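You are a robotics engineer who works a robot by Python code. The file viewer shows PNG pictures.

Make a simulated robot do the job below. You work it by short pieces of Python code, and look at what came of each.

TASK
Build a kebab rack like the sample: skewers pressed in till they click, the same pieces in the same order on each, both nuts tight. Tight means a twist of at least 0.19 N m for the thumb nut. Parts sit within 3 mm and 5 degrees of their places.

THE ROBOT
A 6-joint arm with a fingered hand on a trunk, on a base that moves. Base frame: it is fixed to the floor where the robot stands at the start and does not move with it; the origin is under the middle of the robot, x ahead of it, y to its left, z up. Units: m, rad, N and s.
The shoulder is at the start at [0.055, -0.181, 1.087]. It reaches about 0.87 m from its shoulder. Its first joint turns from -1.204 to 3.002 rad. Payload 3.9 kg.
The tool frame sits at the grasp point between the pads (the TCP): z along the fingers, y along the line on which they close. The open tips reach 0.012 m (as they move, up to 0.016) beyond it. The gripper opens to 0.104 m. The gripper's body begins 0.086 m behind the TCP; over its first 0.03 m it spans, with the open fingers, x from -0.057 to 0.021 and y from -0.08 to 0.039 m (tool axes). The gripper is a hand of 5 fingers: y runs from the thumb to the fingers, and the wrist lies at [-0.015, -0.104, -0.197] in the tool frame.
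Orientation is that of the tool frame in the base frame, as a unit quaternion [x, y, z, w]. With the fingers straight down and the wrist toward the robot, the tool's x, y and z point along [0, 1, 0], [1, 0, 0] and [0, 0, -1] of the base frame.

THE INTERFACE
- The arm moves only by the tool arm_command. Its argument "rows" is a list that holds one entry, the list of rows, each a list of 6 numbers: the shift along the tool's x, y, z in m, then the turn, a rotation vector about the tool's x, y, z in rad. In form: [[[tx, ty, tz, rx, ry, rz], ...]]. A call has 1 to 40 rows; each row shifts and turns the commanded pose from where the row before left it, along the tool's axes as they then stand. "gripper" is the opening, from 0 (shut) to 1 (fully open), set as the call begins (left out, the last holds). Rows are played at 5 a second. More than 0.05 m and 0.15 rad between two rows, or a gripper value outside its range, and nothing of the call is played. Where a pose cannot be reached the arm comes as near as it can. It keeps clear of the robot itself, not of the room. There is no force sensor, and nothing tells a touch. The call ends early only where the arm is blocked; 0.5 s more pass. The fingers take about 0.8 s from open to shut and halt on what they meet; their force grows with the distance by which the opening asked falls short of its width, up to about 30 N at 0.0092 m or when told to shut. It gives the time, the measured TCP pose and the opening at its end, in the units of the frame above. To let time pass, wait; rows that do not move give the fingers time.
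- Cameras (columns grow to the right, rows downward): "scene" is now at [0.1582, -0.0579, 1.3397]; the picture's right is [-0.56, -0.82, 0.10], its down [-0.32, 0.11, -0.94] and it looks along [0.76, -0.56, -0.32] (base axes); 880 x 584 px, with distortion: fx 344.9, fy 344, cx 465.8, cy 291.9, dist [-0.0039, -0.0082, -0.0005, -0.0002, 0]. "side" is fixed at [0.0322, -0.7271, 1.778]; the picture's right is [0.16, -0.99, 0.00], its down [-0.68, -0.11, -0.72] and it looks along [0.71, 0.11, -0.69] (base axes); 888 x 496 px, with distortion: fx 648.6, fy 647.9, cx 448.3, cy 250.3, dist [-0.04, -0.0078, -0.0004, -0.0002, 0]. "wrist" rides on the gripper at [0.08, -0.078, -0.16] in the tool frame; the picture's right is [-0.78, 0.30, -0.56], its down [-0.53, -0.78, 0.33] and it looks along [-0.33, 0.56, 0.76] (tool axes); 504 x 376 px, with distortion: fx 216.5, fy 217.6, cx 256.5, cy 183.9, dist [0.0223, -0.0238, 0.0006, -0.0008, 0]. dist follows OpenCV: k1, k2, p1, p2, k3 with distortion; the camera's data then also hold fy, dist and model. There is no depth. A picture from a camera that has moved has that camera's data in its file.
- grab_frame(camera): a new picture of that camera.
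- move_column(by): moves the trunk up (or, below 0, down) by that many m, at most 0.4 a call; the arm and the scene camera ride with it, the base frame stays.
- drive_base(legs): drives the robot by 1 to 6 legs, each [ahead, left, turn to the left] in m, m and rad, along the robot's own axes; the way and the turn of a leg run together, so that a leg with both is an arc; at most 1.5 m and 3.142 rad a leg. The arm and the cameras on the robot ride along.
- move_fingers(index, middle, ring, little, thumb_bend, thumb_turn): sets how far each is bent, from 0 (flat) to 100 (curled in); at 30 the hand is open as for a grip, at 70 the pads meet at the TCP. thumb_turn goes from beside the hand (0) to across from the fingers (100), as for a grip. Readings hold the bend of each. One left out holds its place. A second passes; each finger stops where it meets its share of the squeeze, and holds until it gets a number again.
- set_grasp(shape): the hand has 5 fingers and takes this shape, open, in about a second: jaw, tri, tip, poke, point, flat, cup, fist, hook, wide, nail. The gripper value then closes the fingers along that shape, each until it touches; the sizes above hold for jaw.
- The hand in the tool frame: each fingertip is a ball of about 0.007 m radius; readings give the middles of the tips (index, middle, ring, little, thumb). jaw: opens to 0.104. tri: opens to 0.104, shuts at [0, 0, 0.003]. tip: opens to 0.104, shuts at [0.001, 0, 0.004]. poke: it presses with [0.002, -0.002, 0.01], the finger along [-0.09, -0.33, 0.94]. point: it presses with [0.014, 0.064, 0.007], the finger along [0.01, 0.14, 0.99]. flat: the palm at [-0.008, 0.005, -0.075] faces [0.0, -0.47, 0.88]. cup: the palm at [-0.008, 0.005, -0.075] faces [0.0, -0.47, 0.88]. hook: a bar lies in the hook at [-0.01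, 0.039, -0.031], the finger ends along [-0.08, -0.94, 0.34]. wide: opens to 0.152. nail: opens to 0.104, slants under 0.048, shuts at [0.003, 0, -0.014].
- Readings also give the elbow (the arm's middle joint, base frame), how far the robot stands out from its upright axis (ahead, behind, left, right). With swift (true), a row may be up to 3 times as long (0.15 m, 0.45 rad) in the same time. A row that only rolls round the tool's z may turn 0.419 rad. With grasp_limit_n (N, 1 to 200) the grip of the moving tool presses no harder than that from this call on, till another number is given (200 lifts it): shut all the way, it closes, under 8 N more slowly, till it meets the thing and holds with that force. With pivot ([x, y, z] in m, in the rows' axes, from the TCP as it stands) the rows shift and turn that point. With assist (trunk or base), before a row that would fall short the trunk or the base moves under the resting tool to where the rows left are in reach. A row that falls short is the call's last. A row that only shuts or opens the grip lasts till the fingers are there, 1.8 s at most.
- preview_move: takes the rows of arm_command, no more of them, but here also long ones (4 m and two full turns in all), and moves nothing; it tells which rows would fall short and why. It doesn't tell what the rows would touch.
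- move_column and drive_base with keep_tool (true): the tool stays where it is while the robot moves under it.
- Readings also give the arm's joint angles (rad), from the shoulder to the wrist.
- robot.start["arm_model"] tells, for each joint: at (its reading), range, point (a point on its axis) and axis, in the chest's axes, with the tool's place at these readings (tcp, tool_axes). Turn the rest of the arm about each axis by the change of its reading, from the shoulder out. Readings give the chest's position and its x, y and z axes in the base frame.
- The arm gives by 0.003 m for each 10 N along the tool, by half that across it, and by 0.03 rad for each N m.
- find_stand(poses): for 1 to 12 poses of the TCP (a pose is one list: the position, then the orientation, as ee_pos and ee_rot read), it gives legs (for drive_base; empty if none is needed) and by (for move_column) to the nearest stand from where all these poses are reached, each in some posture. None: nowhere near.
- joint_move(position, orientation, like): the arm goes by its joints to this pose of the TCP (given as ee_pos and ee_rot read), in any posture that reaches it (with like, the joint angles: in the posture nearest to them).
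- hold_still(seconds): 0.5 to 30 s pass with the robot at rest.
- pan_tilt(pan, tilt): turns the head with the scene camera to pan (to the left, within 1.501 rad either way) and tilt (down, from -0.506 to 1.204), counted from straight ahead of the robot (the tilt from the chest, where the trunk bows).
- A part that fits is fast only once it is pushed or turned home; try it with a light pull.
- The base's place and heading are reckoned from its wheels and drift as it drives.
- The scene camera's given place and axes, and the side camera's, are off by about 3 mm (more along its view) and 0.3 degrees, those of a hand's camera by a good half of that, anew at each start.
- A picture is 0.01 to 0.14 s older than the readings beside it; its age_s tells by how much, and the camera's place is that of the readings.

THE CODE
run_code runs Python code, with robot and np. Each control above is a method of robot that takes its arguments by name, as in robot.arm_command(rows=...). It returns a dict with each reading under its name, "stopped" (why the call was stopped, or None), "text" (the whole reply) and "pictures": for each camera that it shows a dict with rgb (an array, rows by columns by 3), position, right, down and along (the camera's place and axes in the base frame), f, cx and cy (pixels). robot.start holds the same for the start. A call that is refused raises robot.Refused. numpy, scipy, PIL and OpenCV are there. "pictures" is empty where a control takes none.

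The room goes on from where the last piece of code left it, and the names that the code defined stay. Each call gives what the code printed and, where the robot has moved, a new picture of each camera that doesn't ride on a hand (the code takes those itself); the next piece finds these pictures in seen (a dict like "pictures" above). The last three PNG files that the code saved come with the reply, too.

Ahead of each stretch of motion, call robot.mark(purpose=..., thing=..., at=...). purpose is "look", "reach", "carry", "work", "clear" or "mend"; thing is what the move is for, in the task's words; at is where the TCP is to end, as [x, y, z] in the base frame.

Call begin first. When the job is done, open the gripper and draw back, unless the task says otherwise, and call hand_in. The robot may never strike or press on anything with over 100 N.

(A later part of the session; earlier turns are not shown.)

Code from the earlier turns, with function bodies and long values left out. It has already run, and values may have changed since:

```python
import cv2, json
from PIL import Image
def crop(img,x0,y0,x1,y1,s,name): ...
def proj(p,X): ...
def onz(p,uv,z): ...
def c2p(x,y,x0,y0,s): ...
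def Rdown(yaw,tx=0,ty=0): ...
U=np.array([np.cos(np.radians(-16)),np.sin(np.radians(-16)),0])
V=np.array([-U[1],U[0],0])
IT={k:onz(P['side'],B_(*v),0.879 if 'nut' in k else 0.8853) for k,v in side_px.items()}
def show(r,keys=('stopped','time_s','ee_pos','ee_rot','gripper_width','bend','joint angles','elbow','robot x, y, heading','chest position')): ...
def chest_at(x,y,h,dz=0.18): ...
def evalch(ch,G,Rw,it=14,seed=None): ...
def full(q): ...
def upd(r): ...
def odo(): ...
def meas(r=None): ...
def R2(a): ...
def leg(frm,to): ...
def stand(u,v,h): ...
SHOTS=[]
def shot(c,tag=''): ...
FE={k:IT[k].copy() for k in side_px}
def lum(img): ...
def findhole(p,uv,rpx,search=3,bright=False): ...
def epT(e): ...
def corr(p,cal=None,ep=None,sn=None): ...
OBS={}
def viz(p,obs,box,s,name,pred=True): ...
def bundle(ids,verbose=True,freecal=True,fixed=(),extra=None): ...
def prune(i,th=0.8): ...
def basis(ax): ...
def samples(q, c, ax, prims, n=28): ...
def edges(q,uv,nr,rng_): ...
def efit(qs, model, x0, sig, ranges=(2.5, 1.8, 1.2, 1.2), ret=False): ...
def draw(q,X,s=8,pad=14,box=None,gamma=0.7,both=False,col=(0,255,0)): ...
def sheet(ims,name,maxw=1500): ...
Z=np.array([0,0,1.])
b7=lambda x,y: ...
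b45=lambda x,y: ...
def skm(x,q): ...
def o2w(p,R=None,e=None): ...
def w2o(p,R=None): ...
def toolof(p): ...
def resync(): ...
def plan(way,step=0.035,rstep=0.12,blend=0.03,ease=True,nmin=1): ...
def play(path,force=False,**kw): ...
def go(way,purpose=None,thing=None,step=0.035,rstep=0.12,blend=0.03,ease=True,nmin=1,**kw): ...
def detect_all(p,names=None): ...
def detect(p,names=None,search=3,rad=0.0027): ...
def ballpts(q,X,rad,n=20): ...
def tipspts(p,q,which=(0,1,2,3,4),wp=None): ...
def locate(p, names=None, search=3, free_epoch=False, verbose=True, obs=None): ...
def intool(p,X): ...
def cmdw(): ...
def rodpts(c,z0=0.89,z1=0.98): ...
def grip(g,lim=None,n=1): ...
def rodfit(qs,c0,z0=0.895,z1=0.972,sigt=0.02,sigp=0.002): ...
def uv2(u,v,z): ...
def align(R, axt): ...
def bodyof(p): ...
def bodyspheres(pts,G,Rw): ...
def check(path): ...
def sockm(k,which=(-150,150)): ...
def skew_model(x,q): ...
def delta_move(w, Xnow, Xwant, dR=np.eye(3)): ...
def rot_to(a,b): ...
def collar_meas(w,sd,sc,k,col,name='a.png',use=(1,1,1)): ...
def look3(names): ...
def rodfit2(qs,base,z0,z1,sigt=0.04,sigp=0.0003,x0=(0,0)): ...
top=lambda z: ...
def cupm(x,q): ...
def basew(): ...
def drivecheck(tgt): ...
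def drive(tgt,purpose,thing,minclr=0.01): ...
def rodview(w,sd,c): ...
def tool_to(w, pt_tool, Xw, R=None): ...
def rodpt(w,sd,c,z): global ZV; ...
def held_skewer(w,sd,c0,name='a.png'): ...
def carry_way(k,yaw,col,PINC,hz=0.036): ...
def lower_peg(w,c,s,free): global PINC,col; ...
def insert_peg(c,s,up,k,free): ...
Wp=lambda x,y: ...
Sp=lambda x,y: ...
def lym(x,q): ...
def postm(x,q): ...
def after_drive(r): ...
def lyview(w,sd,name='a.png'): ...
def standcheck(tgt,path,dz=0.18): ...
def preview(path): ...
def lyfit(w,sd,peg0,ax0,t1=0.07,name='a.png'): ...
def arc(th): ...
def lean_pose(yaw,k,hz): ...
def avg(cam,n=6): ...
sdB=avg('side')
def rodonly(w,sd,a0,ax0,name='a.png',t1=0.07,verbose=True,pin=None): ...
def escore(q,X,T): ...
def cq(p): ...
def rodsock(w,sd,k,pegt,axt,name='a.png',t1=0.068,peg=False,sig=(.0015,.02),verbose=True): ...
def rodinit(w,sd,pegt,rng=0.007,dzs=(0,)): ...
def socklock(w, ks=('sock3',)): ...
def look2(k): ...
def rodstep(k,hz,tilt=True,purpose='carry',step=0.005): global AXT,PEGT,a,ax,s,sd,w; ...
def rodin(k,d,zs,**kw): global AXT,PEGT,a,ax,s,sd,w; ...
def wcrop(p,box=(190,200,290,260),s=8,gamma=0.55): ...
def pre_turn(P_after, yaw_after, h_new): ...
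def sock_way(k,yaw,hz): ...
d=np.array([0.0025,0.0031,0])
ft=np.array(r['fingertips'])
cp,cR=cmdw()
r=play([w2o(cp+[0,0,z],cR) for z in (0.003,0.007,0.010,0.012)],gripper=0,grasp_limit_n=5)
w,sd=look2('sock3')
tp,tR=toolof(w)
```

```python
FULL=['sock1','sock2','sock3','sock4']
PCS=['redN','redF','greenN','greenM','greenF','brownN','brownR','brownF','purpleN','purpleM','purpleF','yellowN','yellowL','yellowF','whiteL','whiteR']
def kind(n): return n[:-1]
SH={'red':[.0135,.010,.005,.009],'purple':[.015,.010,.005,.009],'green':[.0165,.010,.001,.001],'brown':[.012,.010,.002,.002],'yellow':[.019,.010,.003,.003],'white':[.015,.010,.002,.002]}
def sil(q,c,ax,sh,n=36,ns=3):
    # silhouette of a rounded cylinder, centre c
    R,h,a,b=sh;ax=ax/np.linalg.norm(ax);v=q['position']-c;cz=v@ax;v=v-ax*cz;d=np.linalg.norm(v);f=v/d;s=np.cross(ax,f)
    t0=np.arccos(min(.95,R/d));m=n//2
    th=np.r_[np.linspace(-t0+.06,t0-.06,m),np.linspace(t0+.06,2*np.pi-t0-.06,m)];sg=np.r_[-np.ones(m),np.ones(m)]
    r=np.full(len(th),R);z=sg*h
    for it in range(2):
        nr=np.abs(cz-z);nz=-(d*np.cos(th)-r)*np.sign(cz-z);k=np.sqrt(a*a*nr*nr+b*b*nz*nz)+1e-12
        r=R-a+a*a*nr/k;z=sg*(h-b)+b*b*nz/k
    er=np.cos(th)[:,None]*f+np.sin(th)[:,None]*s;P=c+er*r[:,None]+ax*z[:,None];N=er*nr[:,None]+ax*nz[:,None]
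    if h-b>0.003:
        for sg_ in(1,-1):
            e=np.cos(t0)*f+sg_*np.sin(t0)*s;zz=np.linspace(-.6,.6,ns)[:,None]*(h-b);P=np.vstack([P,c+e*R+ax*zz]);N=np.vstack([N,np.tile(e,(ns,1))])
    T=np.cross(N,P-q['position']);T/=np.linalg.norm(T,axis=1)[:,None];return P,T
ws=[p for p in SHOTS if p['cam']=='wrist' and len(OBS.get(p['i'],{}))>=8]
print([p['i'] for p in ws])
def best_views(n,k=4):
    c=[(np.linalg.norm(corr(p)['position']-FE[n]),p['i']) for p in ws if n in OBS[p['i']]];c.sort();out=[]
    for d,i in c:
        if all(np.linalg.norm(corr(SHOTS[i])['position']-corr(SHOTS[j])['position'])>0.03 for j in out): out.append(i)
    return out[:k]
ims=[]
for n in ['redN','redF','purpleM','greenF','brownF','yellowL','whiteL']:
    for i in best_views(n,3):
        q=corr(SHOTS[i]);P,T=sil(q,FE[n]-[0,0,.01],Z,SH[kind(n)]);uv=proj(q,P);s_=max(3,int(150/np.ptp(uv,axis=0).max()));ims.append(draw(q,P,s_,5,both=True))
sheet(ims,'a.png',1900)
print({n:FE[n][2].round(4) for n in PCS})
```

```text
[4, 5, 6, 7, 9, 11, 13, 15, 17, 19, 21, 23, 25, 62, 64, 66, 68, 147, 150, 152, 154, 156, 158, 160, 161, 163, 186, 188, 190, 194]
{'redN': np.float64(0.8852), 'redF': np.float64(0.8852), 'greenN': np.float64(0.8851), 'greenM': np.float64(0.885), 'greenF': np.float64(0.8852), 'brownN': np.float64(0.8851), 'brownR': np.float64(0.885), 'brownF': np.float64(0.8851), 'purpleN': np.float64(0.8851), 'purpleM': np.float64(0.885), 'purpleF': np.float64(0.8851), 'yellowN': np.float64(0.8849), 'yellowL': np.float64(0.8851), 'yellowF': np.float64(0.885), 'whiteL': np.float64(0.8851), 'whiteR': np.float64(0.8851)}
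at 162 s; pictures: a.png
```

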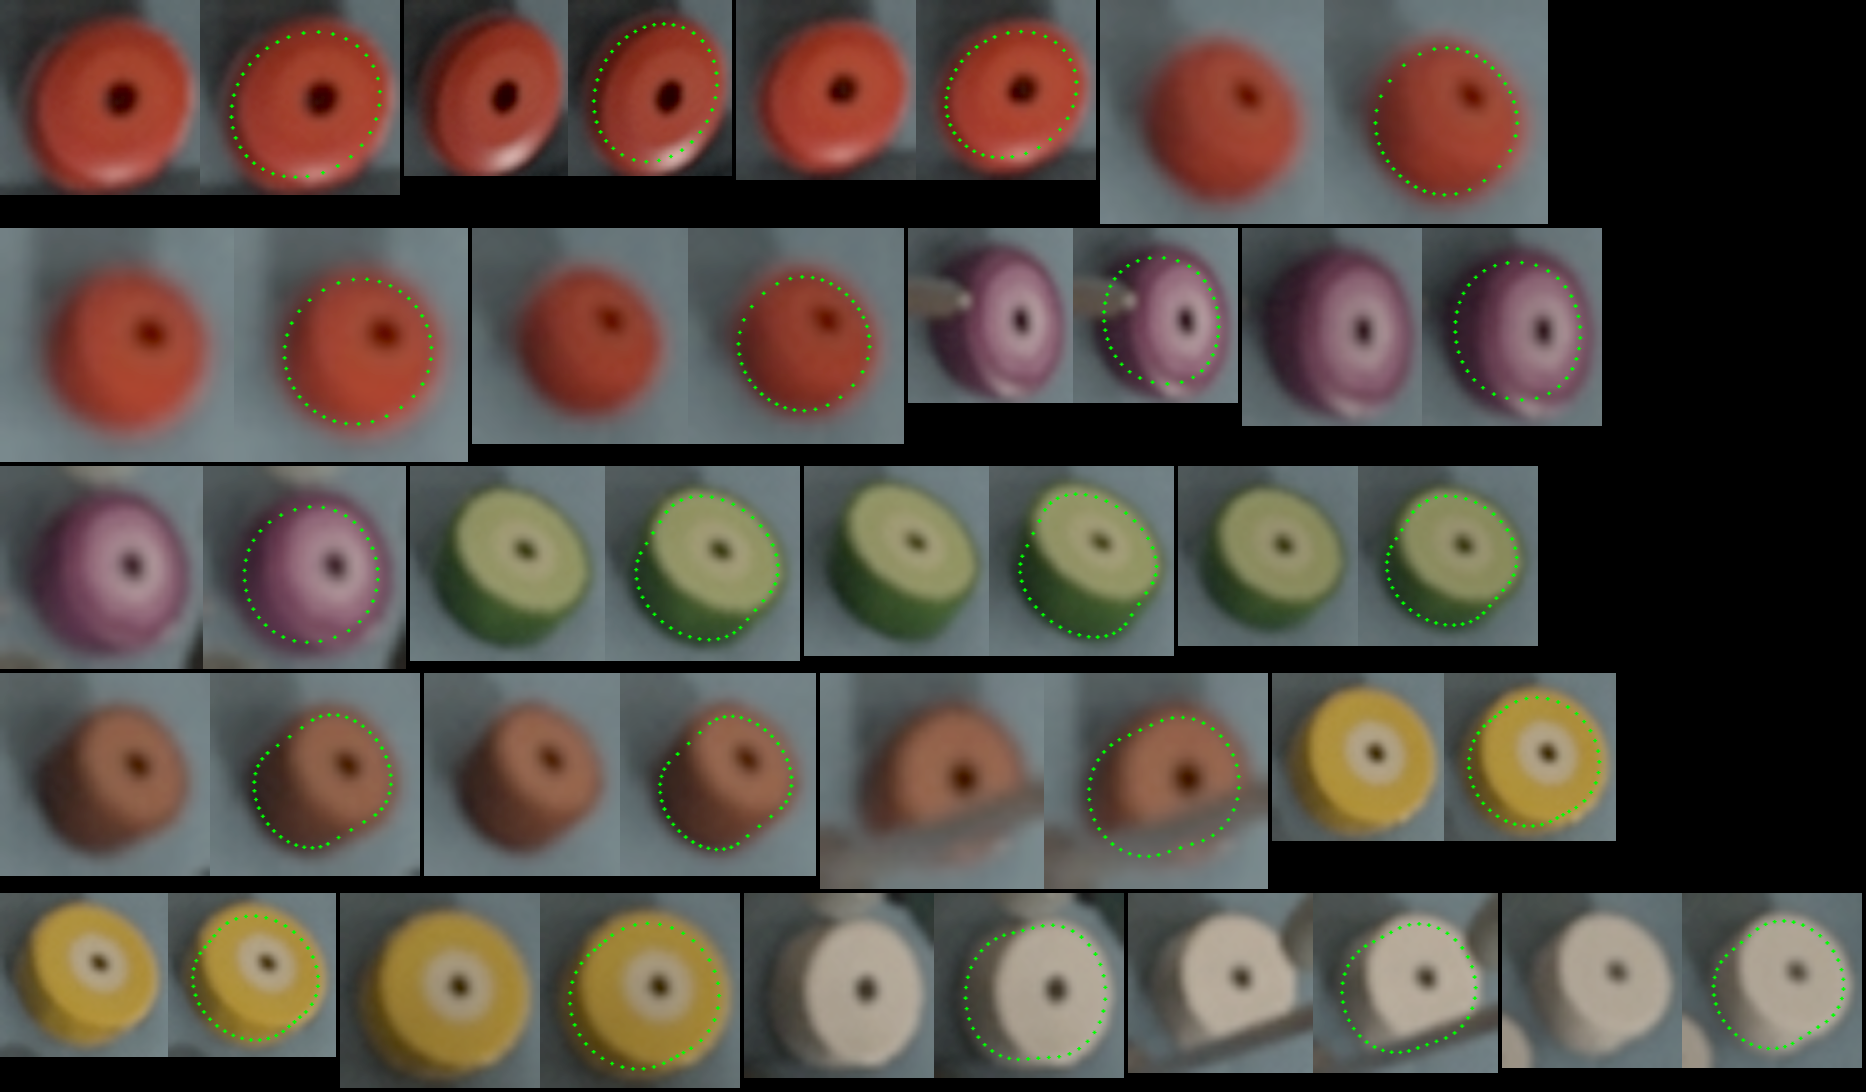

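```python
ims=[]
for kd in SH:
    qs=[]
    for n in PCS:
        if kind(n)==kd:
            for i in best_views(n,4): q=corr(SHOTS[i]);q['n']=n;qs.append(q)
    def m(x,q): return sil(q,FE[q['n']]-[0,0,x[1]],Z,[x[0],x[1],abs(x[2])+1e-4,abs(x[3])+1e-4]) if kd in('red','purple') else sil(q,FE[q['n']]-[0,0,x[1]],Z,[x[0],x[1],abs(x[2])+1e-4,abs(x[2])+1e-4])
    x0=np.array(SH[kd])+[0.002,0,0,0]
    if kd in('red','purple'):
        def m(x,q): return sil(q,FE[q['n']]-[0,0,x[1]],Z,[x[0],x[1],abs(x[2])+1e-4,x[1]*0.98])
    x,s_=efit(qs,m,x0,[.002,.001,.002,.002],ranges=(3,2,1.5,1.2))
    SH[kd]=[x[0],x[1],abs(x[2])+1e-4,x[1]*0.98 if kd in('red','purple') else abs(x[2])+1e-4];print(kd,(np.array(SH[kd])*1e3).round(2),(s_*1e3).round(2),len(qs))
    for q in qs[:2]+qs[-1:]:
        P,T=m(x,q);uv=proj(q,P);s_=max(3,int(150/np.ptp(uv,axis=0).max()));ims.append(draw(q,P,s_,5,both=True))
sheet(ims,'a.png',1900)
q=corr(sdB)
rim=[onz(q,c2p(x,y,150,220,3.6),0.882) for x,y in ((880,62),(1420,228),(1116,878),(472,604))]
print([(round(p@U,3),round(p@V,3)) for p in rim])
print({n:(round(FE[n]@U,3),round(FE[n]@V,3)) for n in FE})
```

```text
red [15.18  9.41  5.1   9.22] [0.05 0.09 0.26 2.  ] 8
purple [18.15  9.67  2.67  9.47] [0.08 0.06 0.19 2.  ] 12
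green [17.9  11.07  1.08  1.08] [0.06 0.07 0.19 2.  ] 12
brown [14.05  9.8   1.33  1.33] [0.07 0.07 0.2  2.  ] 9
yellow [21.64  9.12  1.05  1.05] [0.06 0.07 0.2  2.  ] 12
white [16.69  9.3   1.25  1.25] [0.07 0.09 0.2  2.  ] 8
[(np.float64(1.063), np.float64(-0.177)), (np.float64(1.068), np.float64(-0.497)), (np.float64(0.665), np.float64(-0.502)), (np.float64(0.664), np.float64(-0.181))]
{'nutA': (np.float64(1.046), np.float64(-0.192)), 'nutB': (np.float64(1.025), np.float64(-0.419)), 'redN': (np.float64(0.696), np.float64(-0.211)), 'greenN': (np.float64(0.702), np.float64(-0.306)), 'brownN': (np.float64(0.699), np.float64(-0.37)), 'purpleN': (np.float64(0.734), np.float64(-0.425)), 'brownR': (np.float64(0.741), np.float64(-0.48)), 'purpleM': (np.float64(0.78), np.float64(-0.346)), 'yellowN': (np.float64(0.82), np.float64(-0.445)), 'whiteL': (np.float64(0.839), np.float64(-0.287)), 'greenM': (np.float64(0.862), np.float64(-0.354)), 'whiteR': (np.float64(0.898), np.float64(-0.423)), 'yellowL': (np.float64(0.919), np.float64(-0.271)), 'brownF': (np.float64(0.948), np.float64(-0.343)), 'yellowF': (np.float64(0.97), np.float64(-0.429)), 'greenF': (np.float64(1.007), np.float64(-0.269)), 'redF': (np.float64(1.024), np.float64(-0.346)), 'purpleF': (np.float64(1.035), np.float64(-0.464)), 'sock1': (np.float64(1.03), np.float64(0.092)), 'sock2': (np.float64(1.037), np.float64(0.037)), 'sock3': (np.float64(1.043), np.float64(-0.019)), 'sock4': (np.float64(1.05), np.float64(-0.074)), 'bar1': (np.float64(0.742), np.float64(-0.202)), 'bar3': (np.float64(0.842), np.float64(-0.201)), 'bar4': (np.float64(0.897), np.float64(-0.2)), 'bar5': (np.float64(0.953), np.float64(-0.2)), 'bar6': (np.float64(0.997), np.float64(-0.199)), 'cup4': (np.float64(0.87), np.float64(-0.25))}
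at 162 s; pictures: a.png
```

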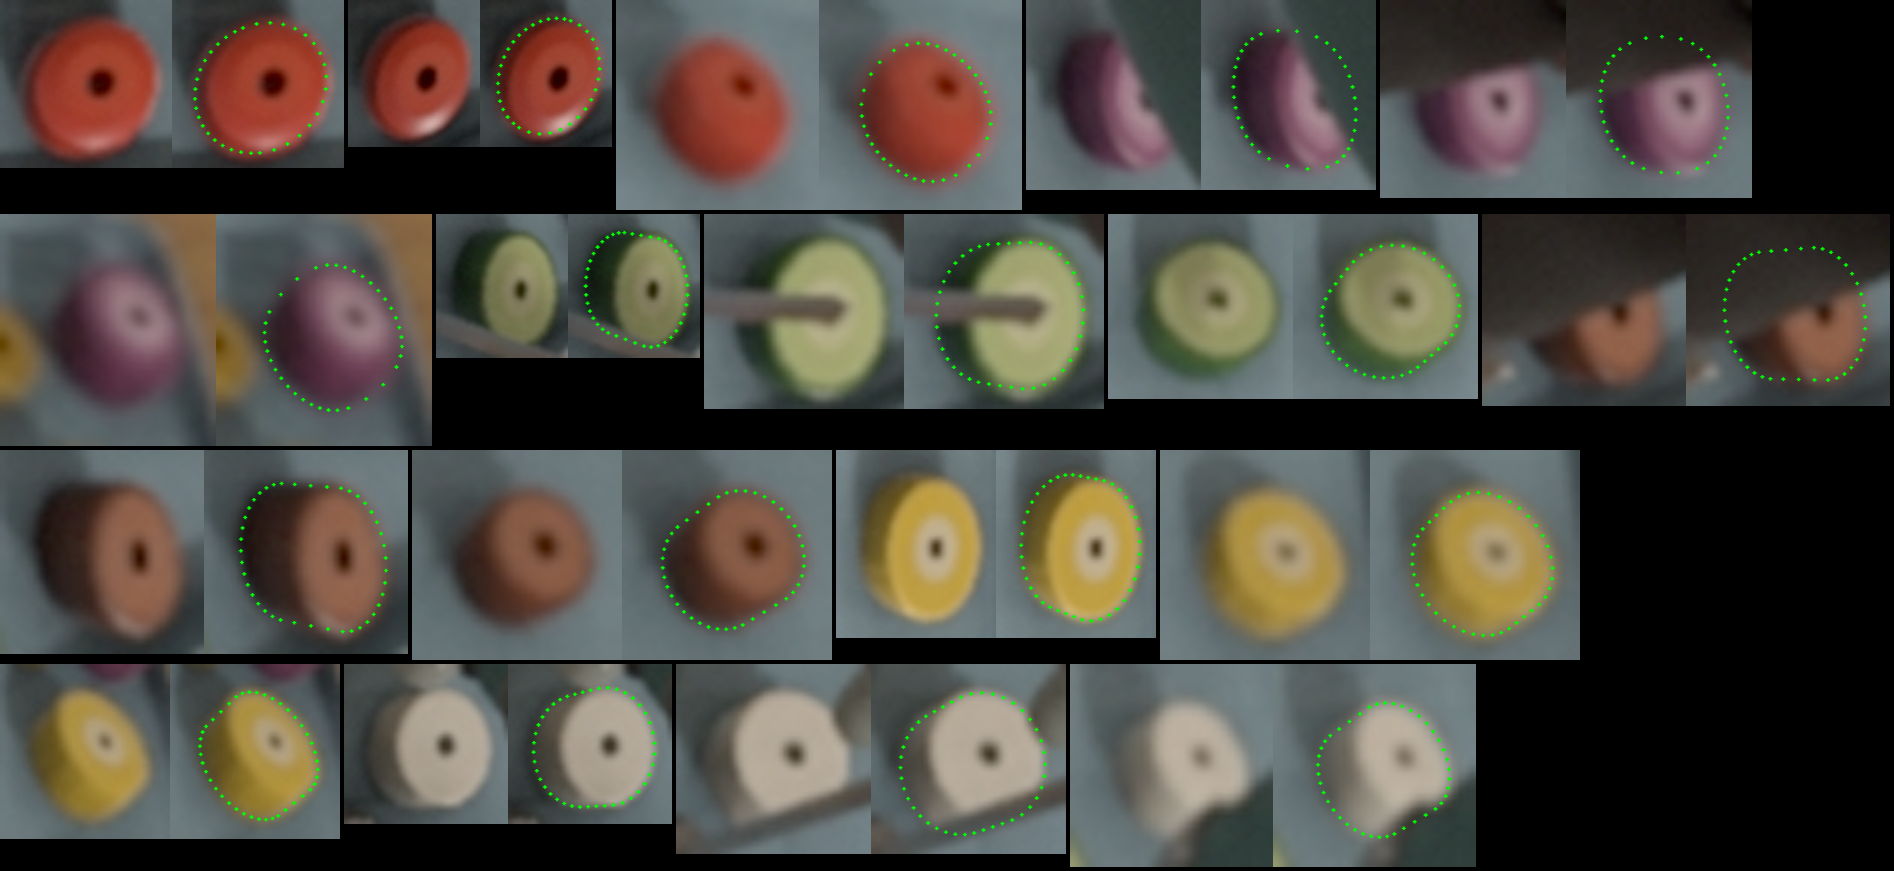

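```python
SH={'red':[.0153,.0097,.0048,.0095],'purple':[.0181,.0097,.0027,.0095],'green':[.0184,.0097,.001,.001],'brown':[.0140,.0097,.0013,.0013],'yellow':[.0215,.0097,.0013,.0013],'white':[.0166,.0097,.0012,.0012]}
for k in(1,2,3): FE[f'cup{k}']=np.r_[IT[f'sk{k}'][:2],FE['cup4'][2]]
LEFT=list(PCS);ZG=0.8805   # TCP height for a pick
def fing_pts(half):
    P=[];Rr=[]
    for x,sg,r in((0.009,1,.0072),(-0.009,1,.0072),(0,-1,.0082)):
        for t in(0,.33,.66,1): P.append([x,sg*(half+0.013*t),0.004-0.02*t]);Rr.append(r+(0.001*t))
    return np.array(P),np.array(Rr)
def dcyl(X,c,r,top):
    d=np.linalg.norm(X[:,:2]-c[:2],axis=1)-r;dz=X[:,2]-top;return np.where(dz>0,np.hypot(np.maximum(d,0),dz),d)
def trayclr(n,yaw,gap=0.006,left=None):
    left=LEFT if left is None else left
    P,Rr=fing_pts(SH[kind(n)][0]+0.007+gap);X=np.r_[FE[n][:2],ZG]+P@Rdown(yaw).T;D=[]
    for m_ in left:
        if m_!=n: D.append(dcyl(X,FE[m_],SH[kind(m_)][0],0.8852))
    for k in('cup1','cup2','cup3','cup4','nutA','nutB'): D.append(dcyl(X,FE[k],0.0115,0.880))
    u,v=X@U,X@V;dz=np.maximum(X[:,2]-0.879,0);D.append(np.hypot(np.hypot(np.maximum(np.abs(u-0.87)-0.14,0),np.maximum(np.abs(v+0.2005)-0.011,0)),dz))
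    d=np.minimum.reduce([u-0.671,1.059-u,v+0.493,-0.186-v]);D.append(np.hypot(np.maximum(d,0),np.maximum(X[:,2]-0.882,0)))
    return (np.min(D,0)-Rr).min()
YS=np.arange(-80,61,10)
print('yaw     ',' '.join(f'{y:4d}' for y in YS))
for n in PCS: print(f'{n:8s}',' '.join(f'{trayclr(n,y)*1e3:4.0f}' for y in YS))
```

```text
yaw       -80  -70  -60  -50  -40  -30  -20  -10    0   10   20   30   40   50   60
redN       -8   -7   -6   -7   -8   -8   -8   -8   -8   -8   -7   -7   -7   -7   -7
redF        5    1   -2   -4   -6   -6   -5   -6   -6   -5   -4   -2    2    6   11
greenN      6    1   -4   -7   -7   -8   -8   -8   -8   -7   -7   -3    2    4    4
greenM      7    9   11   15   18   15   14   15   19   22   25   27   24   17   12
greenF     13   15   11    8    6    6    6    6    6    7    9   12   16   13   12
brownN      4    1   -3   -6   -7   -7   -7   -7   -7   -7   -6   -2    2    3    2
brownR     -7   -7   -7   -7   -7   -7   -6   -1   -4   -7   -8   -8   -8   -8   -8
brownF     11   12   16   18   15   14   16   15   15   17   21   27   27   21   16
purpleN    -3   -0    6   10   16   16   15   15   16   18   22   21   14    7    1
purpleM    33   27   23   17   14   14   15   14   15   17   17   18   17   18   21
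purpleF    -7   -7   -7   -7   -7   -7   -7   -7   -7   -7   -7   -7   -7   -8   -8
yellowN     2    3    6   10   16   16   12   11   13   11   12   10    6    3    1
yellowL    12    8    2   -3   -4   -3    1    7   12   15   20   17   14   12   11
yellowF    13    8    5    6    6    1   -1   -0   -0   -1    1    6   12   16   14
whiteL     -8   -7   -5    0    6   11   11    6    1   -3   -4   -2   -3   -4   -2
whiteR     10   11   12    8    5    5    7    5    6    9   13   19   26   26   20
at 162 s; pictures: none, as the robot has not moved
```

```python
def line(p0,p1,n=12): return np.linspace(p0,p1,n)
def rimlines(u0,u1,v0,v1,z): return np.vstack([line(uv2(u0,v0,z),uv2(u0,v1,z),40),line(uv2(u1,v0,z),uv2(u1,v1,z),40),line(uv2(u0,v0,z),uv2(u1,v0,z),40),line(uv2(u0,v1,z),uv2(u1,v1,z),40)])
def drawsafe(q,X,s,box,gamma=0.7):
    uv=proj(q,X);x0,y0,x1,y1=box;k=(uv[:,0]>x0)&(uv[:,0]<x1)&(uv[:,1]>y0)&(uv[:,1]<y1)&((X-q['position'])@q['along']>0.02);return draw(q,X[k],s,box=box,gamma=gamma)
L=rimlines(0.664,1.066,-0.179,-0.50,0.882)
sheet([drawsafe(corr(SHOTS[147]),L,7,(125,250,300,376)),drawsafe(corr(SHOTS[188]),L,5,(60,200,260,376))],'a.png',1300)
sheet([drawsafe(corr(sdB),L,10,(275,355,400,445)),drawsafe(corr(sdB),L,9,(470,265,555,330)),drawsafe(corr(sdB),L,8,(420,390,490,470))],'b.png',1400)
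```

```text
at 162 s; pictures: a.png, b.png
```

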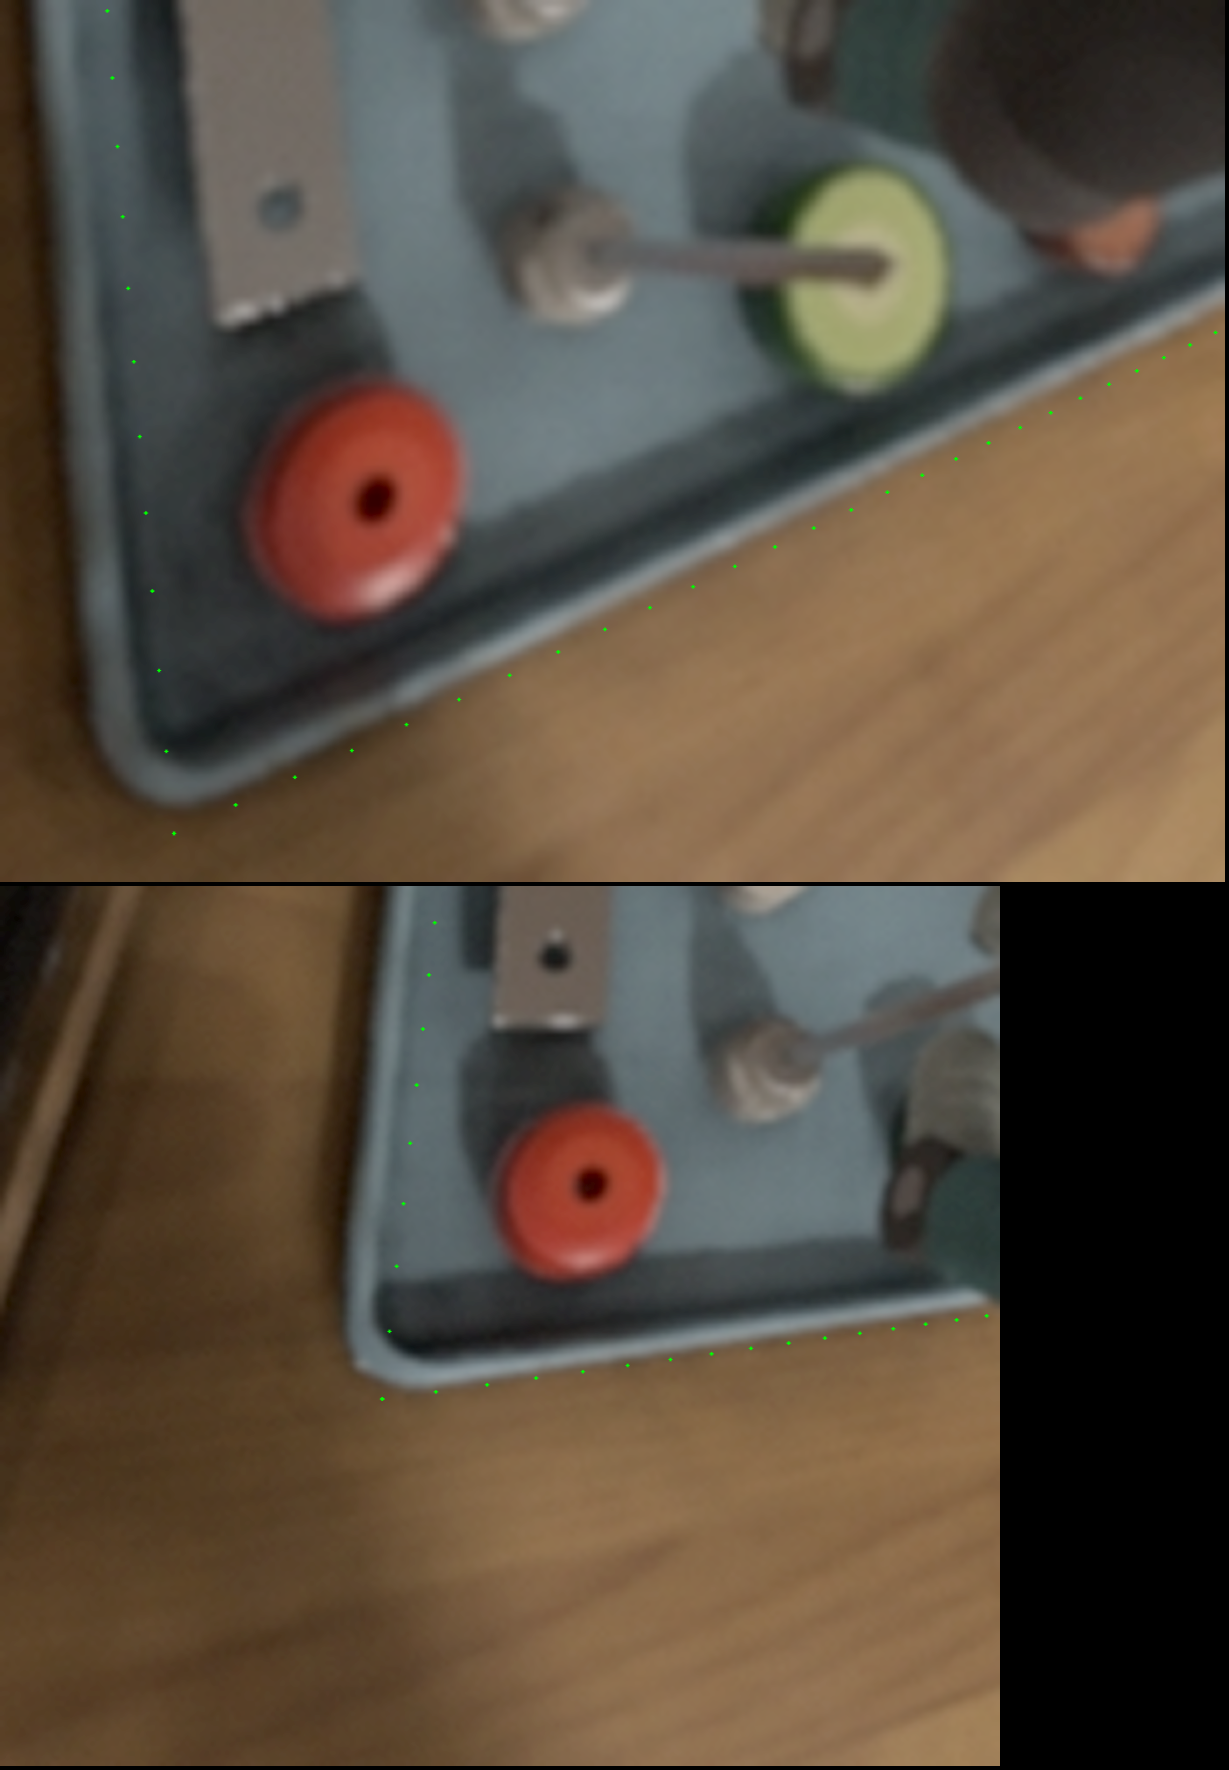

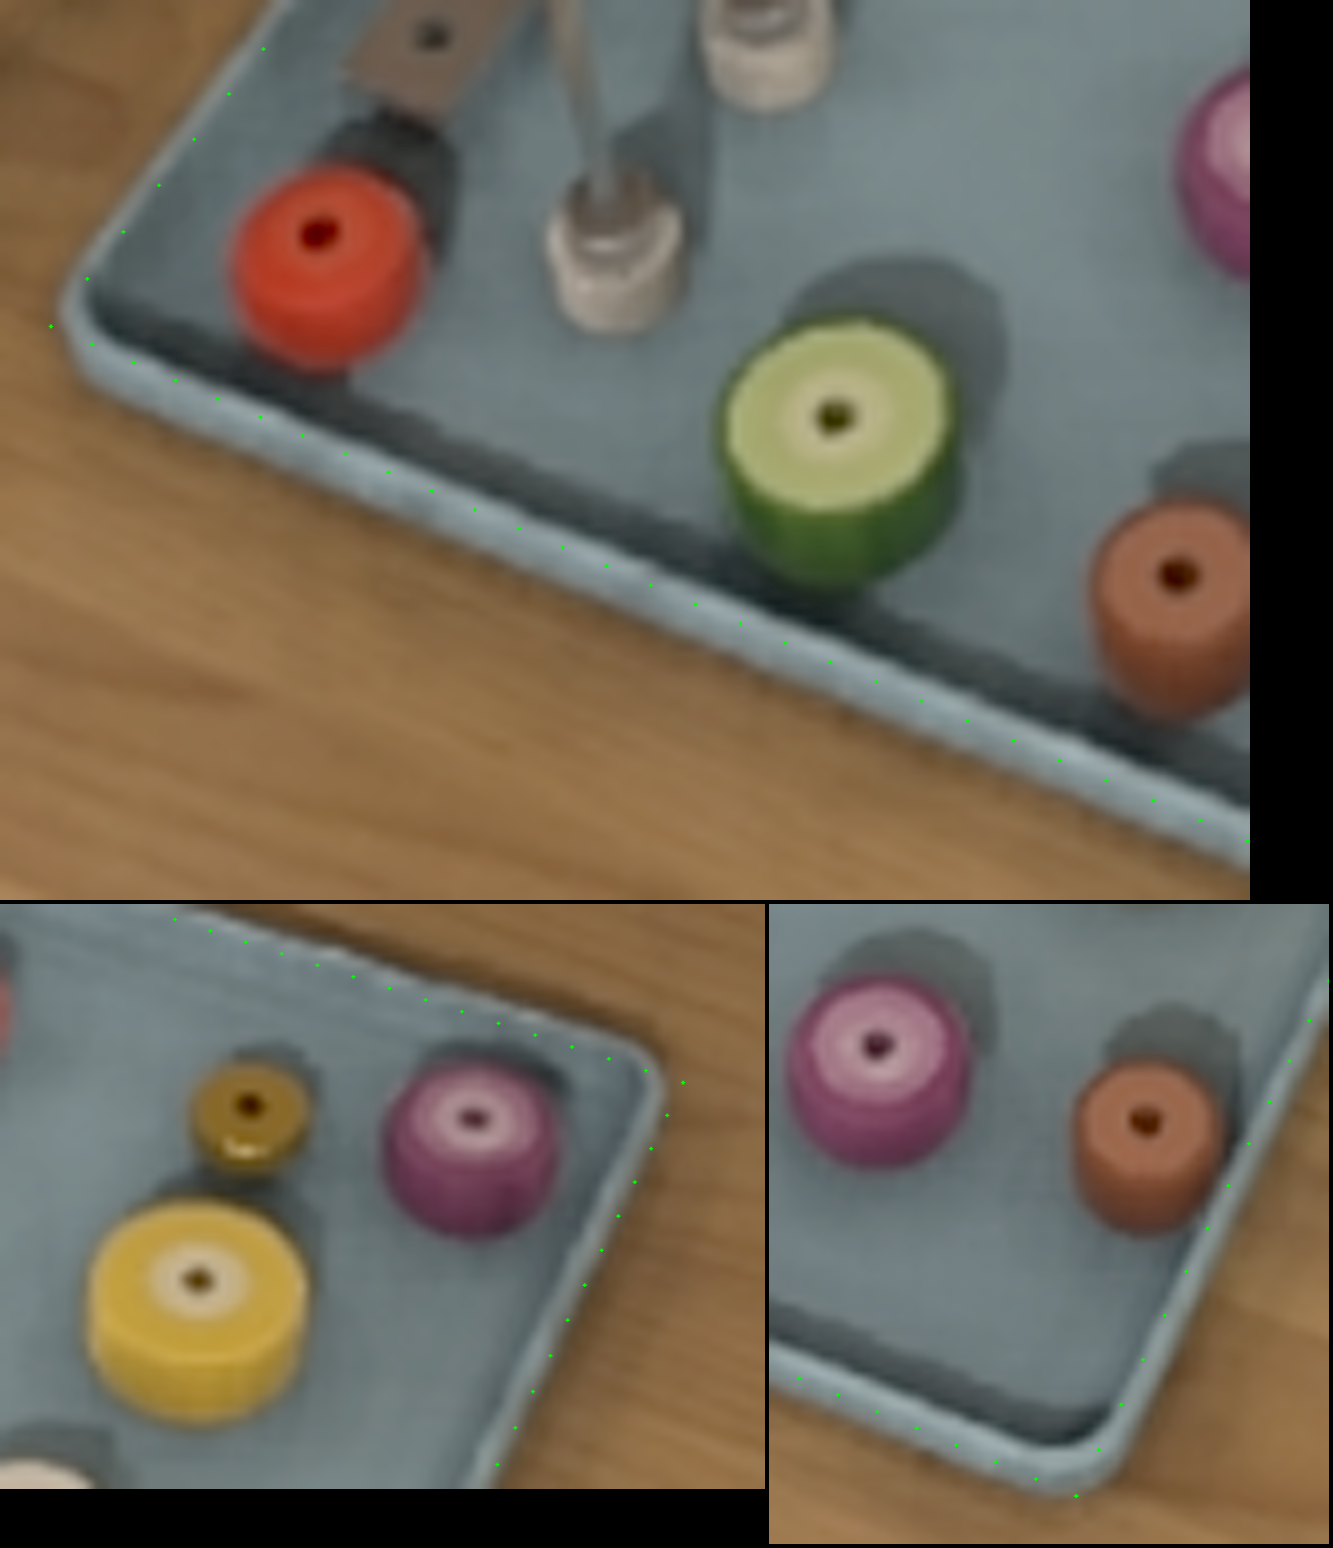

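```python
def rr(q,px,name):
    out=[]
    for z in(0.868,0.872,0.876,0.880): p=onz(q,px,z);out.append((round(float(p@U),4),round(float(p@V),4)))
    print(name,out)
q188,q147,qS=corr(SHOTS[188]),corr(SHOTS[147]),corr(sdB)
rr(q188,c2p(700,1325-886,60,200,5),'near inner 188');rr(q188,c2p(700,1343-886,60,200,5),'near outer 188')
rr(q147,c2p(700,535,125,250,7),'near inner 147');rr(q147,c2p(700,562,125,250,7),'near outer 147')
rr(qS,c2p(700,583,275,355,10),'near inner side')
rr(q188,c2p(386,1150-886,60,200,5),'left inner 188');rr(q188,c2p(360,1150-886,60,200,5),'left outer 188');rr(q147,c2p(112,500,125,250,7),'left inner 147')
rr(qS,c2p(170,150,275,355,10),'left outer side');rr(qS,c2p(188,155,275,355,10),'left inner side')
rr(qS,c2p(1190-769,1240-904,420,390,8),'right inner side');rr(qS,c2p(1212-769,1240-904,420,390,8),'right outer side')
rr(qS,c2p(570,1290-904,470,265,9),'right inner side far');rr(qS,c2p(400,968-904,470,265,9),'far outer side')
```

```text
near inner 188 [(0.6684, -0.2394), (0.6687, -0.238), (0.6689, -0.2365), (0.6692, -0.235)]
near outer 188 [(0.665, -0.2395), (0.6653, -0.238), (0.6656, -0.2365), (0.6659, -0.2351)]
near inner 147 [(0.6666, -0.2703), (0.6678, -0.2685), (0.6691, -0.2668), (0.6703, -0.265)]
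near outer 147 [(0.6625, -0.2695), (0.6638, -0.2677), (0.6651, -0.266), (0.6663, -0.2642)]
near inner side [(0.6744, -0.2952), (0.6725, -0.2969), (0.6705, -0.2986), (0.6686, -0.3003)]
left inner 188 [(0.7053, -0.1769), (0.705, -0.1765), (0.7046, -0.176), (0.7043, -0.1755)]
left outer 188 [(0.7055, -0.1726), (0.7051, -0.1722), (0.7047, -0.1718), (0.7044, -0.1714)]
left inner 147 [(0.706, -0.1766), (0.7067, -0.1761), (0.7074, -0.1756), (0.708, -0.1751)]
left outer side [(0.709, -0.1687), (0.7069, -0.171), (0.7048, -0.1733), (0.7027, -0.1755)]
left inner side [(0.7094, -0.1721), (0.7073, -0.1744), (0.7052, -0.1766), (0.7031, -0.1789)]
right inner side [(0.7297, -0.4951), (0.7275, -0.4959), (0.7253, -0.4968), (0.7232, -0.4976)]
right outer side [(0.7315, -0.499), (0.7293, -0.4998), (0.7271, -0.5007), (0.7249, -0.5015)]
right inner side far [(1.0136, -0.4949), (1.0101, -0.4957), (1.0067, -0.4966), (1.0033, -0.4974)]
far outer side [(1.0856, -0.4302), (1.0819, -0.4314), (1.0781, -0.4325), (1.0744, -0.4336)]
at 162 s; pictures: none, as the robot has not moved
```

```python
ZG=0.8815
def trayclr(n,yaw,gap=0.005,left=None,zg=None,bar=True):
    left=LEFT if left is None else left
    P,Rr=fing_pts(SH[kind(n)][0]+0.007+gap);X=np.r_[FE[n][:2],zg or ZG]+P@Rdown(yaw).T;D=[]
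    for m_ in left:
        if m_!=n: D.append(dcyl(X,FE[m_],SH[kind(m_)][0],0.8852))
    for k in('cup1','cup2','cup3','cup4','nutA','nutB'): D.append(dcyl(X,FE[k],0.0125,0.880))
    u,v=X@U,X@V;dz=np.maximum(X[:,2]-0.879,0)
    if bar: D.append(np.hypot(np.hypot(np.maximum(np.abs(u-0.87)-0.14,0),np.maximum(np.abs(v+0.2005)-0.011,0)),dz))
    d=np.minimum.reduce([u-0.6695,1.073-u,v+0.4968,-0.176-v]);D.append(np.hypot(np.maximum(d,0),np.maximum(X[:,2]-0.8775,0)))
    return (np.min(D,0)-Rr).min()
YS=np.arange(-90,71,10)
print('yaw     ',' '.join(f'{y:4d}' for y in YS))
for n in PCS: print(f'{n:8s}',' '.join(f'{trayclr(n,y)*1e3:4.0f}' for y in YS))
import time;t0=time.time()
VS=np.round(np.arange(-0.25,0.151,0.025),3);HS=np.arange(-20,56,5);YS=np.arange(-90,71,5)
PK={};PL={}
SK=['sock1','sock2','sock3','sock4'];YP=np.arange(0,41,5)
for v in VS:
    for h in HS:
        tg=stand(0.257,v,h);ch=chest_at(tg[0],tg[1],np.degrees(tg[2]))
        G=[np.r_[FE[n][:2],z] for n in PCS for y in YS for z in(0.881,)];Rw=[Rdown(y) for n in PCS for y in YS]
        Q,e,sv,c,m,pw=evalch(ch,G,Rw,16)
        PK[(v,h)]=np.where(e<3e-4,np.minimum.reduce([sv/0.04,m/0.12,c/0.02]),0).reshape(len(PCS),len(YS))
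        G=[np.r_[FE[k][:2],z] for k in SK for y in YP for z in(0.915,1.01)];Rw=[Rdown(y) for k in SK for y in YP for z in(0,1)]
        Q,e,sv,c,m,pw=evalch(ch,G,Rw,16)
        PL[(v,h)]=np.where(e<3e-4,np.minimum.reduce([sv/0.04,m/0.12,c/0.02]),0).reshape(4,len(YP),2).min(2)
    if time.time()-t0>100: print('stopped at',v);break
print(time.time()-t0)
```

```text
yaw       -90  -80  -70  -60  -50  -40  -30  -20  -10    0   10   20   30   40   50   60   70
redN       -3   -2   -2   -3   -4   -6   -8   -8   -8   -8   -6   -4   -0   -0   -1   -1   -0
redF       14   16   17   14   11   10   10   10   10   10   10   12   14   17   20   16   14
greenN      4    7    5    1   -1   -4   -6   -6   -6   -5   -3   -1    2    3    4    4    3
greenM      8    8   11   13   16   19   16   15   16   20   23   26   29   24   18   13    9
greenF     15   14   16   20   24   22   19   17   17   19   22   24   23   18   14   13   14
brownN      5    5    5    2   -1   -2   -4   -5   -5   -4   -2   -0    2    6    4    4    5
brownR     -7   -7   -7   -7   -7   -7   -6   -2    3    1   -3   -7   -8   -8   -8   -8   -8
brownF     12   12   14   17   19   16   16   17   16   16   18   22   27   27   22   17   14
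purpleN    -2   -2    1    6   11   17   19   18   18   21   23   25   21   14    8    2   -1
purpleM    35   34   28   23   19   16   15   16   15   16   19   18   19   18   19   22   27
purpleF    -6   -6   -4   -2    0   -0   -1   -0   -0   -1   -0    1    2   -1   -3   -5   -6
yellowN     7    8   10   13   17   19   17   14   13   14   13   14   17   13   10    8    7
yellowL    12   13    8    2   -2   -4   -2    1    7   13   16   21   18   15   13   12   13
yellowF    20   13    9    6    7    5    1   -1    0    0   -1    1    6   12   18   21   20
whiteL     -7   -8   -7   -4   -0    5   10   10    5    1   -2   -3   -2   -2   -3   -2   -6
whiteR     13   12   13   13    9    6    6    8    6    7   10   14   20   26   26   21   16
88.59029746055603
at 162 s; pictures: none, as the robot has not moved
```

```python
TC=np.array([[trayclr(n,y) for y in YS] for n in PCS])
def okpick(n,v,h,mc=0.002):
    i=PCS.index(n);thr=min(mc,TC[i].max()-0.0012);k=(PK[(v,h)][i]>=1)&(TC[i]>=thr);return YS[k]
print('threading: max yaw feasible per skewer');print('   v\\h',' '.join(f'{h:^11d}' for h in HS[6:]))
for v in VS:
    print(f'{v:6.3f}',' '.join(','.join((f'{YP[PL[(v,h)][k]>=1].max():2d}' if (PL[(v,h)][k]>=1).any() else '--') for k in range(4)) for h in HS[6:]))
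for n in PCS:
    print(n,' | '.join(f"{v:.3f}:{min(hs)}..{max(hs)}" for v in VS[::2] for hs in [[h for h in HS if len(okpick(n,v,h))]] if hs))
```

```text
threading: max yaw feasible per skewer
   v\h     10          15          20          25          30          35          40          45          50          55     
-0.250 --,--,--,-- --,--,--,-- --,--,--,-- --,--,--,-- --,--,--,-- --,--,--,-- --,--,--,-- --,--,--,-- --,--,--,20 --,--,20,35
-0.225 --,--,--,-- --,--,--,-- --,--,--,-- --,--,--,-- --,--,--,-- --,--,--,-- --,--,--,-- --,--,--,15 --,--,15,30 --,--,30,40
-0.200 --,--,--,-- --,--,--,-- --,--,--,-- --,--,--,-- --,--,--,-- --,--,--,-- --,--,--, 0 --,--,--,25 --,--,25,35 --,25,35,40
-0.175 --,--,--,-- --,--,--,-- --,--,--,-- --,--,--,-- --,--,--,-- --,--,--,-- --,--,--,15 --,--,20,30 --,20,35,40 --,35,40,40
-0.150 --,--,--,-- --,--,--,-- --,--,--,-- --,--,--,-- --,--,--,-- --,--,--, 5 --,--,15,25 --,15,30,35 --,30,40,40 30,40,40,40
-0.125 --,--,--,-- --,--,--,-- --,--,--,-- --,--,--,-- --,--,--,-- --,--,--,15 --,--,20,25 --,25,35,35 25,35,40,40 40,40,40,40
-0.100 --,--,--,-- --,--,--,-- --,--,--,-- --,--,--,-- --,--,--, 0 --,--,15,20 --,20,30,30 20,35,35,35 35,40,40,40 40,40,40,40
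-0.075 --,--,--,-- --,--,--,-- --,--,--,-- --,--,--,-- --,--,--,10 --,10,20,20 10,25,30,30 30,35,40,35 40,40,40,40 40,40,40,--
-0.050 --,--,--,-- --,--,--,-- --,--,--,-- --,--,--,-- --,--,10,10 --,20,25,25 25,30,35,30 35,40,40,35 40,40,40,40 40,40,40,--
-0.025 --,--,--,-- --,--,--,-- --,--,--,-- --,--,--,-- --,10,15,15 15,25,25,25 30,35,35,30 40,40,40,35 --,40,40,35 40,40,--,--
-0.000 --,--,--,-- --,--,--,-- --,--,--,-- --,--, 0, 0  0,15,15,15 25,30,30,25 35,35,35,30 40,40,40,35 --,40,40,-- 40,40,--,--
 0.025 --,--,--,-- --,--,--,-- --,--,--,-- --, 0, 5, 0 15,20,20,15 30,30,30,25 40,40,35,30 --,40,40,30 --,40,40,-- 40,--,--,--
 0.050 --,--,--,-- --,--,--,-- --,--,--,-- --,10, 5, 0 20,25,20,15 35,30,30,20 40,40,35,25 --,40,40,25 --,40,--,-- 40,--,--,--
 0.075 --,--,--,-- --,--,--,-- --,--,--,-- 10,10,10, 0 25,25,20,10 35,35,25,20 40,40,35,25 --,40,35,-- --,40,--,-- --,--,--,--
 0.100 --,--,--,-- --,--,--,-- --,--,--,-- 15,15,10, 0 25,25,20,10 35,30,25,15 40,40,30,20 --,40,30,-- 40,--,--,-- --,--,--,--
 0.125 --,--,--,-- --,--,--,--  0, 0,--,-- 20,15, 5,-- 30,25,15, 5 35,30,25,10 40,35,25,15 40,40,--,-- 40,--,--,-- --,--,--,--
 0.150 --,--,--,-- --,--,--,--  5, 0,--,-- 20,15, 5,-- 30,25,15, 0 35,30,20, 5 40,35,25, 0 40,30,--,-- --,--,--,-- --,--,--,--
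redN -0.250:15..45 | -0.200:10..35 | -0.150:5..30 | -0.100:-5..25 | -0.050:-15..20 | -0.000:-20..15 | 0.050:-20..15 | 0.100:-20..10 | 0.150:-20..10
redF -0.250:20..55 | -0.200:20..55 | -0.150:20..55 | -0.100:20..50 | -0.050:25..45 | -0.000:25..40
greenN -0.250:0..40 | -0.200:-5..35 | -0.150:-15..30 | -0.100:-20..30 | -0.050:-20..25 | -0.000:-20..20 | 0.050:-20..20 | 0.100:-20..15 | 0.150:-20..10
greenM -0.250:-10..50 | -0.200:-15..45 | -0.150:-20..40 | -0.100:-20..40 | -0.050:-20..35 | -0.000:-20..30 | 0.050:-20..30 | 0.100:-15..25 | 0.150:-10..25
greenF -0.250:20..55 | -0.200:15..55 | -0.150:15..55 | -0.100:15..55 | -0.050:15..50 | -0.000:15..50 | 0.050:20..45 | 0.100:25..40 | 0.150:35..35
brownN -0.250:-5..35 | -0.200:-15..30 | -0.150:-20..30 | -0.100:-20..25 | -0.050:-20..20 | -0.000:-20..15 | 0.050:-20..15 | 0.100:-20..10 | 0.150:-20..10
brownR -0.250:-15..20 | -0.200:-20..15 | -0.150:-20..10 | -0.100:-20..5 | -0.050:-20..5 | -0.000:-20..5 | 0.050:-20..5 | 0.100:-15..5
brownF -0.250:0..55 | -0.200:-5..55 | -0.150:-5..50 | -0.100:-5..45 | -0.050:-5..40 | -0.000:0..40 | 0.050:5..35 | 0.100:10..35 | 0.150:20..30
purpleN -0.250:-15..35 | -0.200:-20..30 | -0.150:-20..25 | -0.100:-20..20 | -0.050:-20..15 | -0.000:-20..10 | 0.050:-20..10 | 0.100:-20..10 | 0.150:-20..5
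purpleM -0.250:-10..45 | -0.200:-15..40 | -0.150:-20..35 | -0.100:-20..30 | -0.050:-20..30 | -0.000:-20..25 | 0.050:-20..20 | 0.100:-20..20 | 0.150:-20..15
purpleF -0.250:25..50 | -0.200:30..45 | -0.150:30..45 | -0.100:40..40
yellowN -0.250:-20..35 | -0.200:-20..35 | -0.150:-20..30 | -0.100:-20..30 | -0.050:-20..25 | -0.000:-20..25 | 0.050:-20..20 | 0.100:-15..20 | 0.150:-5..20
yellowL -0.250:0..55 | -0.200:-5..55 | -0.150:-10..50 | -0.100:-10..45 | -0.050:-15..40 | -0.000:-10..30 | 0.050:-10..30 | 0.100:-5..25 | 0.150:5..25
yellowF -0.250:5..50 | -0.200:5..50 | -0.150:5..45 | -0.100:5..40 | -0.050:10..40 | -0.000:15..35 | 0.050:30..30
whiteL -0.250:10..50 | -0.200:5..45 | -0.150:0..40 | -0.100:-10..35 | -0.050:-15..30 | -0.000:-20..25 | 0.050:-20..25 | 0.100:-20..20 | 0.150:-20..20
whiteR -0.250:-15..45 | -0.200:-15..45 | -0.150:-20..40 | -0.100:-15..35 | -0.050:-15..35 | -0.000:-10..30 | 0.050:0..30 | 0.100:5..30 | 0.150:20..20
at 162 s; pictures: none, as the robot has not moved
```

```python
SEQ=[('greenF',1),('brownF',0),('yellowL',3),('purpleM',2),('whiteR',0),('redF',1),('greenM',2),('brownN',3),('purpleN',0),('yellowF',1),('whiteL',2),('greenN',3),('yellowN',0),('brownR',2),('redN',3),('purpleF',1)]
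WANT=[['brown','white','purple','yellow'],['green','red','yellow','purple'],['purple','green','white','brown'],['yellow','brown','green','red']]
chk=[[],[],[],[]]
for n,k in SEQ: chk[k].append(kind(n))
assert chk==WANT
def nodes(SEQ,left0):
    left=list(left0);out=[];lay=[4-sum(1 for n,k in SEQ if k==j) for j in range(4)]
    for n,k in SEQ:
        i=PCS.index(n);tc=np.array([trayclr(n,y,left=left) for y in YS]);thr=min(0.002,tc.max()-0.0012);o=[]
        for (v,h),T in PK.items():
            if v<-0.16 or v>0.08 or h<-10 or h>45: continue
            for j in np.where((T[i]>=1)&(tc>=thr)&(YS>=-70)&(YS<=45))[0]: o.append((v,h,YS[j],FE[n][0],FE[n][1],max(0,0.005-tc[j])*150+max(0,1.25-T[i,j])*1.0,tc[j]))
        out.append(np.array(o));left.remove(n);o=[]
        for (v,h),T in PL.items():
            if v<-0.16 or v>0.08 or h>45: continue
            for j in np.where((T[k]>=1)&(YP>=(15 if k==3 and lay[k]<2 else 10 if k==3 else 5))&(YP<=25))[0]: o.append((v,h,YP[j],FE[SK[k]][0],FE[SK[k]][1],max(0,1.25-T[k,j])*2.0,T[k,j]))
        out.append(np.array(o));lay[k]+=1
    return out
def rel(N):
    b=0.257*U[:2]+N[:,:1]*V[:2];d=N[:,3:5]-b;a=np.radians(N[:,1]-16);return np.c_[d[:,0]*np.cos(a)+d[:,1]*np.sin(a),-d[:,0]*np.sin(a)+d[:,1]*np.cos(a)],N[:,2]-N[:,1]
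def dp(N0,NN):
    cost=np.zeros(1);prev=N0;back=[]
    for N in NN:
        a,ya=rel(prev);b,yb=rel(N);dv=np.abs(prev[:,None,0]-N[None,:,0]);dh=np.abs(prev[:,None,1]-N[None,:,1])
        d=np.linalg.norm(a[:,None]-b[None],axis=2)/0.042;ro=np.abs(ya[:,None]-yb[None])/7.5
        C=0.2*(np.maximum(d,ro)+0.15*np.minimum(d,ro))+np.where((dv<0.005)&(dh<1),0,1.8+np.hypot(dh/35,dv/0.08))+N[None,:,5]+cost[:,None]
        back.append(C.argmin(0));cost=C.min(0);prev=N
    j=cost.argmin();tot=cost[j];sel=[]
    for N,bk in zip(NN[::-1],back[::-1]): sel.append(N[j]);j=bk[j]
    return tot,sel[::-1]
NN=nodes(SEQ,LEFT);print([len(n) for n in NN])
tot,sel=dp(np.array([[0.025,25,15,1.0,-0.31,0,0]]),NN);print(tot)
for (n,k),a_,b_ in zip(SEQ,sel[::2],sel[1::2]): print(f'{n:8s} pick v{a_[0]:6.3f} h{a_[1]:4.0f} yaw{a_[2]:4.0f} clr{a_[6]*1e3:4.0f} -> S{k+1} v{b_[0]:6.3f} h{b_[1]:4.0f} yaw{b_[2]:4.0f} q{b_[6]:.2f}')
```

```text
[1056, 53, 1418, 42, 991, 82, 1538, 126, 1377, 42, 509, 53, 1787, 126, 293, 82, 1108, 42, 363, 53, 702, 126, 264, 117, 1389, 42, 84, 126, 235, 117, 7, 53]
98.40214324813347
greenF   pick v 0.025 h  25 yaw  -5 clr  18 -> S2 v 0.025 h  30 yaw  15 q1.26
brownF   pick v 0.025 h  30 yaw   5 clr  17 -> S1 v 0.025 h  30 yaw   5 q1.27
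yellowL  pick v 0.025 h  30 yaw  15 clr  18 -> S4 v 0.025 h  30 yaw  15 q1.07
purpleM  pick v 0.025 h   5 yaw -15 clr  16 -> S3 v 0.025 h  30 yaw  10 q1.35
whiteR   pick v 0.025 h  30 yaw -70 clr  13 -> S1 v 0.025 h  30 yaw   5 q1.27
redF     pick v 0.025 h  30 yaw -35 clr  10 -> S2 v 0.025 h  30 yaw  15 q1.26
greenM   pick v 0.025 h   0 yaw -15 clr  43 -> S3 v 0.025 h  30 yaw  15 q1.24
brownN   pick v 0.025 h   5 yaw  35 clr   4 -> S4 v-0.000 h  35 yaw  20 q1.23
purpleN  pick v-0.000 h   0 yaw -15 clr  18 -> S1 v-0.025 h  40 yaw  25 q1.32
yellowF  pick v-0.025 h  30 yaw -40 clr   5 -> S2 v-0.025 h  30 yaw   5 q1.10
whiteL   pick v-0.025 h  30 yaw -40 clr   5 -> S3 v-0.025 h  30 yaw   5 q1.30
greenN   pick v-0.075 h  30 yaw -70 clr   5 -> S4 v-0.075 h  30 yaw  10 q1.01
yellowN  pick v-0.050 h   0 yaw -20 clr  30 -> S1 v-0.025 h  40 yaw  25 q1.32
brownR   pick v-0.025 h  -5 yaw  -5 clr   3 -> S3 v-0.050 h  35 yaw  20 q1.23
redN     pick v-0.075 h  20 yaw  35 clr   0 -> S4 v-0.100 h  40 yaw  15 q1.52
purpleF  pick v-0.100 h  40 yaw -50 clr   0 -> S2 v-0.100 h  40 yaw   5 q1.29
at 162 s; pictures: none, as the robot has not moved
```

```python
cp,cR=cmdw();n='greenF';Rg=Rdown(-5);hov=np.r_[FE[n][:2],0.925]
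way=[(cp+[0,0,0.04],cR),(uv2(1.04,-0.05,1.025),Rdown(12)),(uv2(1.02,-0.19,1.02),Rdown(0)),(hov+[0,0,0.04],Rg),(hov,Rg)]
path=[w2o(cp,cR)]+plan([w2o(*a_) for a_ in way],step=0.038,blend=0.025);print(check(path))
robot.mark(purpose='clear',thing='skewer',at=[float(v) for v in w2o(way[1][0])])
if check(path)['clr']>0.012:
    k0=4
    robot.mark(purpose='reach',thing='green piece',at=[float(v) for v in w2o(hov)])
    r=play(path,gripper=0.2)
    r=upd(robot.set_grasp(shape='tri'));show(r,('bend','fingertips','gripper_width'))
    w=avg('wrist',3);locate(w,free_epoch=True);sd=avg('side',6);sc=avg('scene',4);wG=w;sdG=sd;scG=sc
    Image.fromarray(cv2.resize(w['rgb'],None,fx=2.5,fy=2.5,interpolation=cv2.INTER_CUBIC)).save('a.png')
    crop(sd['rgb'],235,155,395,255,9,'b.png')
```

```text
{'err': 0.0, 'sv': 0.058, 'clr': 0.019, 'lim': 0.63, 'dq': 0.11}
t=165.3 rows=13 {'err': 0.0, 'sv': 0.058, 'clr': 0.019, 'lim': 0.63, 'dq': 0.11} world [ 0.893  -0.5379  0.9218] err mm [-0.7 -1.5 -3.2] mrad [4. 1. 3.] w 0.0208
bend: [32.0, 33.0, 95.0, 96.0, 30.0, 98.0]; fingertips: [[0.0081, 0.0561, 0.0037], [-0.0068, 0.0545, 0.0038], [-0.025, -0.007, -0.0555], [-0.0362, -0.0078, -0.0618], [0.0001, -0.0577, 0.0008]]; gripper_width: 0.0966
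shot 208: n=5 med=0.07 sn [ 0.4  0.3 -0.   0.   0.  -0.5] ep [ 0.2  2.6 -0.8] out []
at 166 s; pictures: scene, side, a.png, b.png
```

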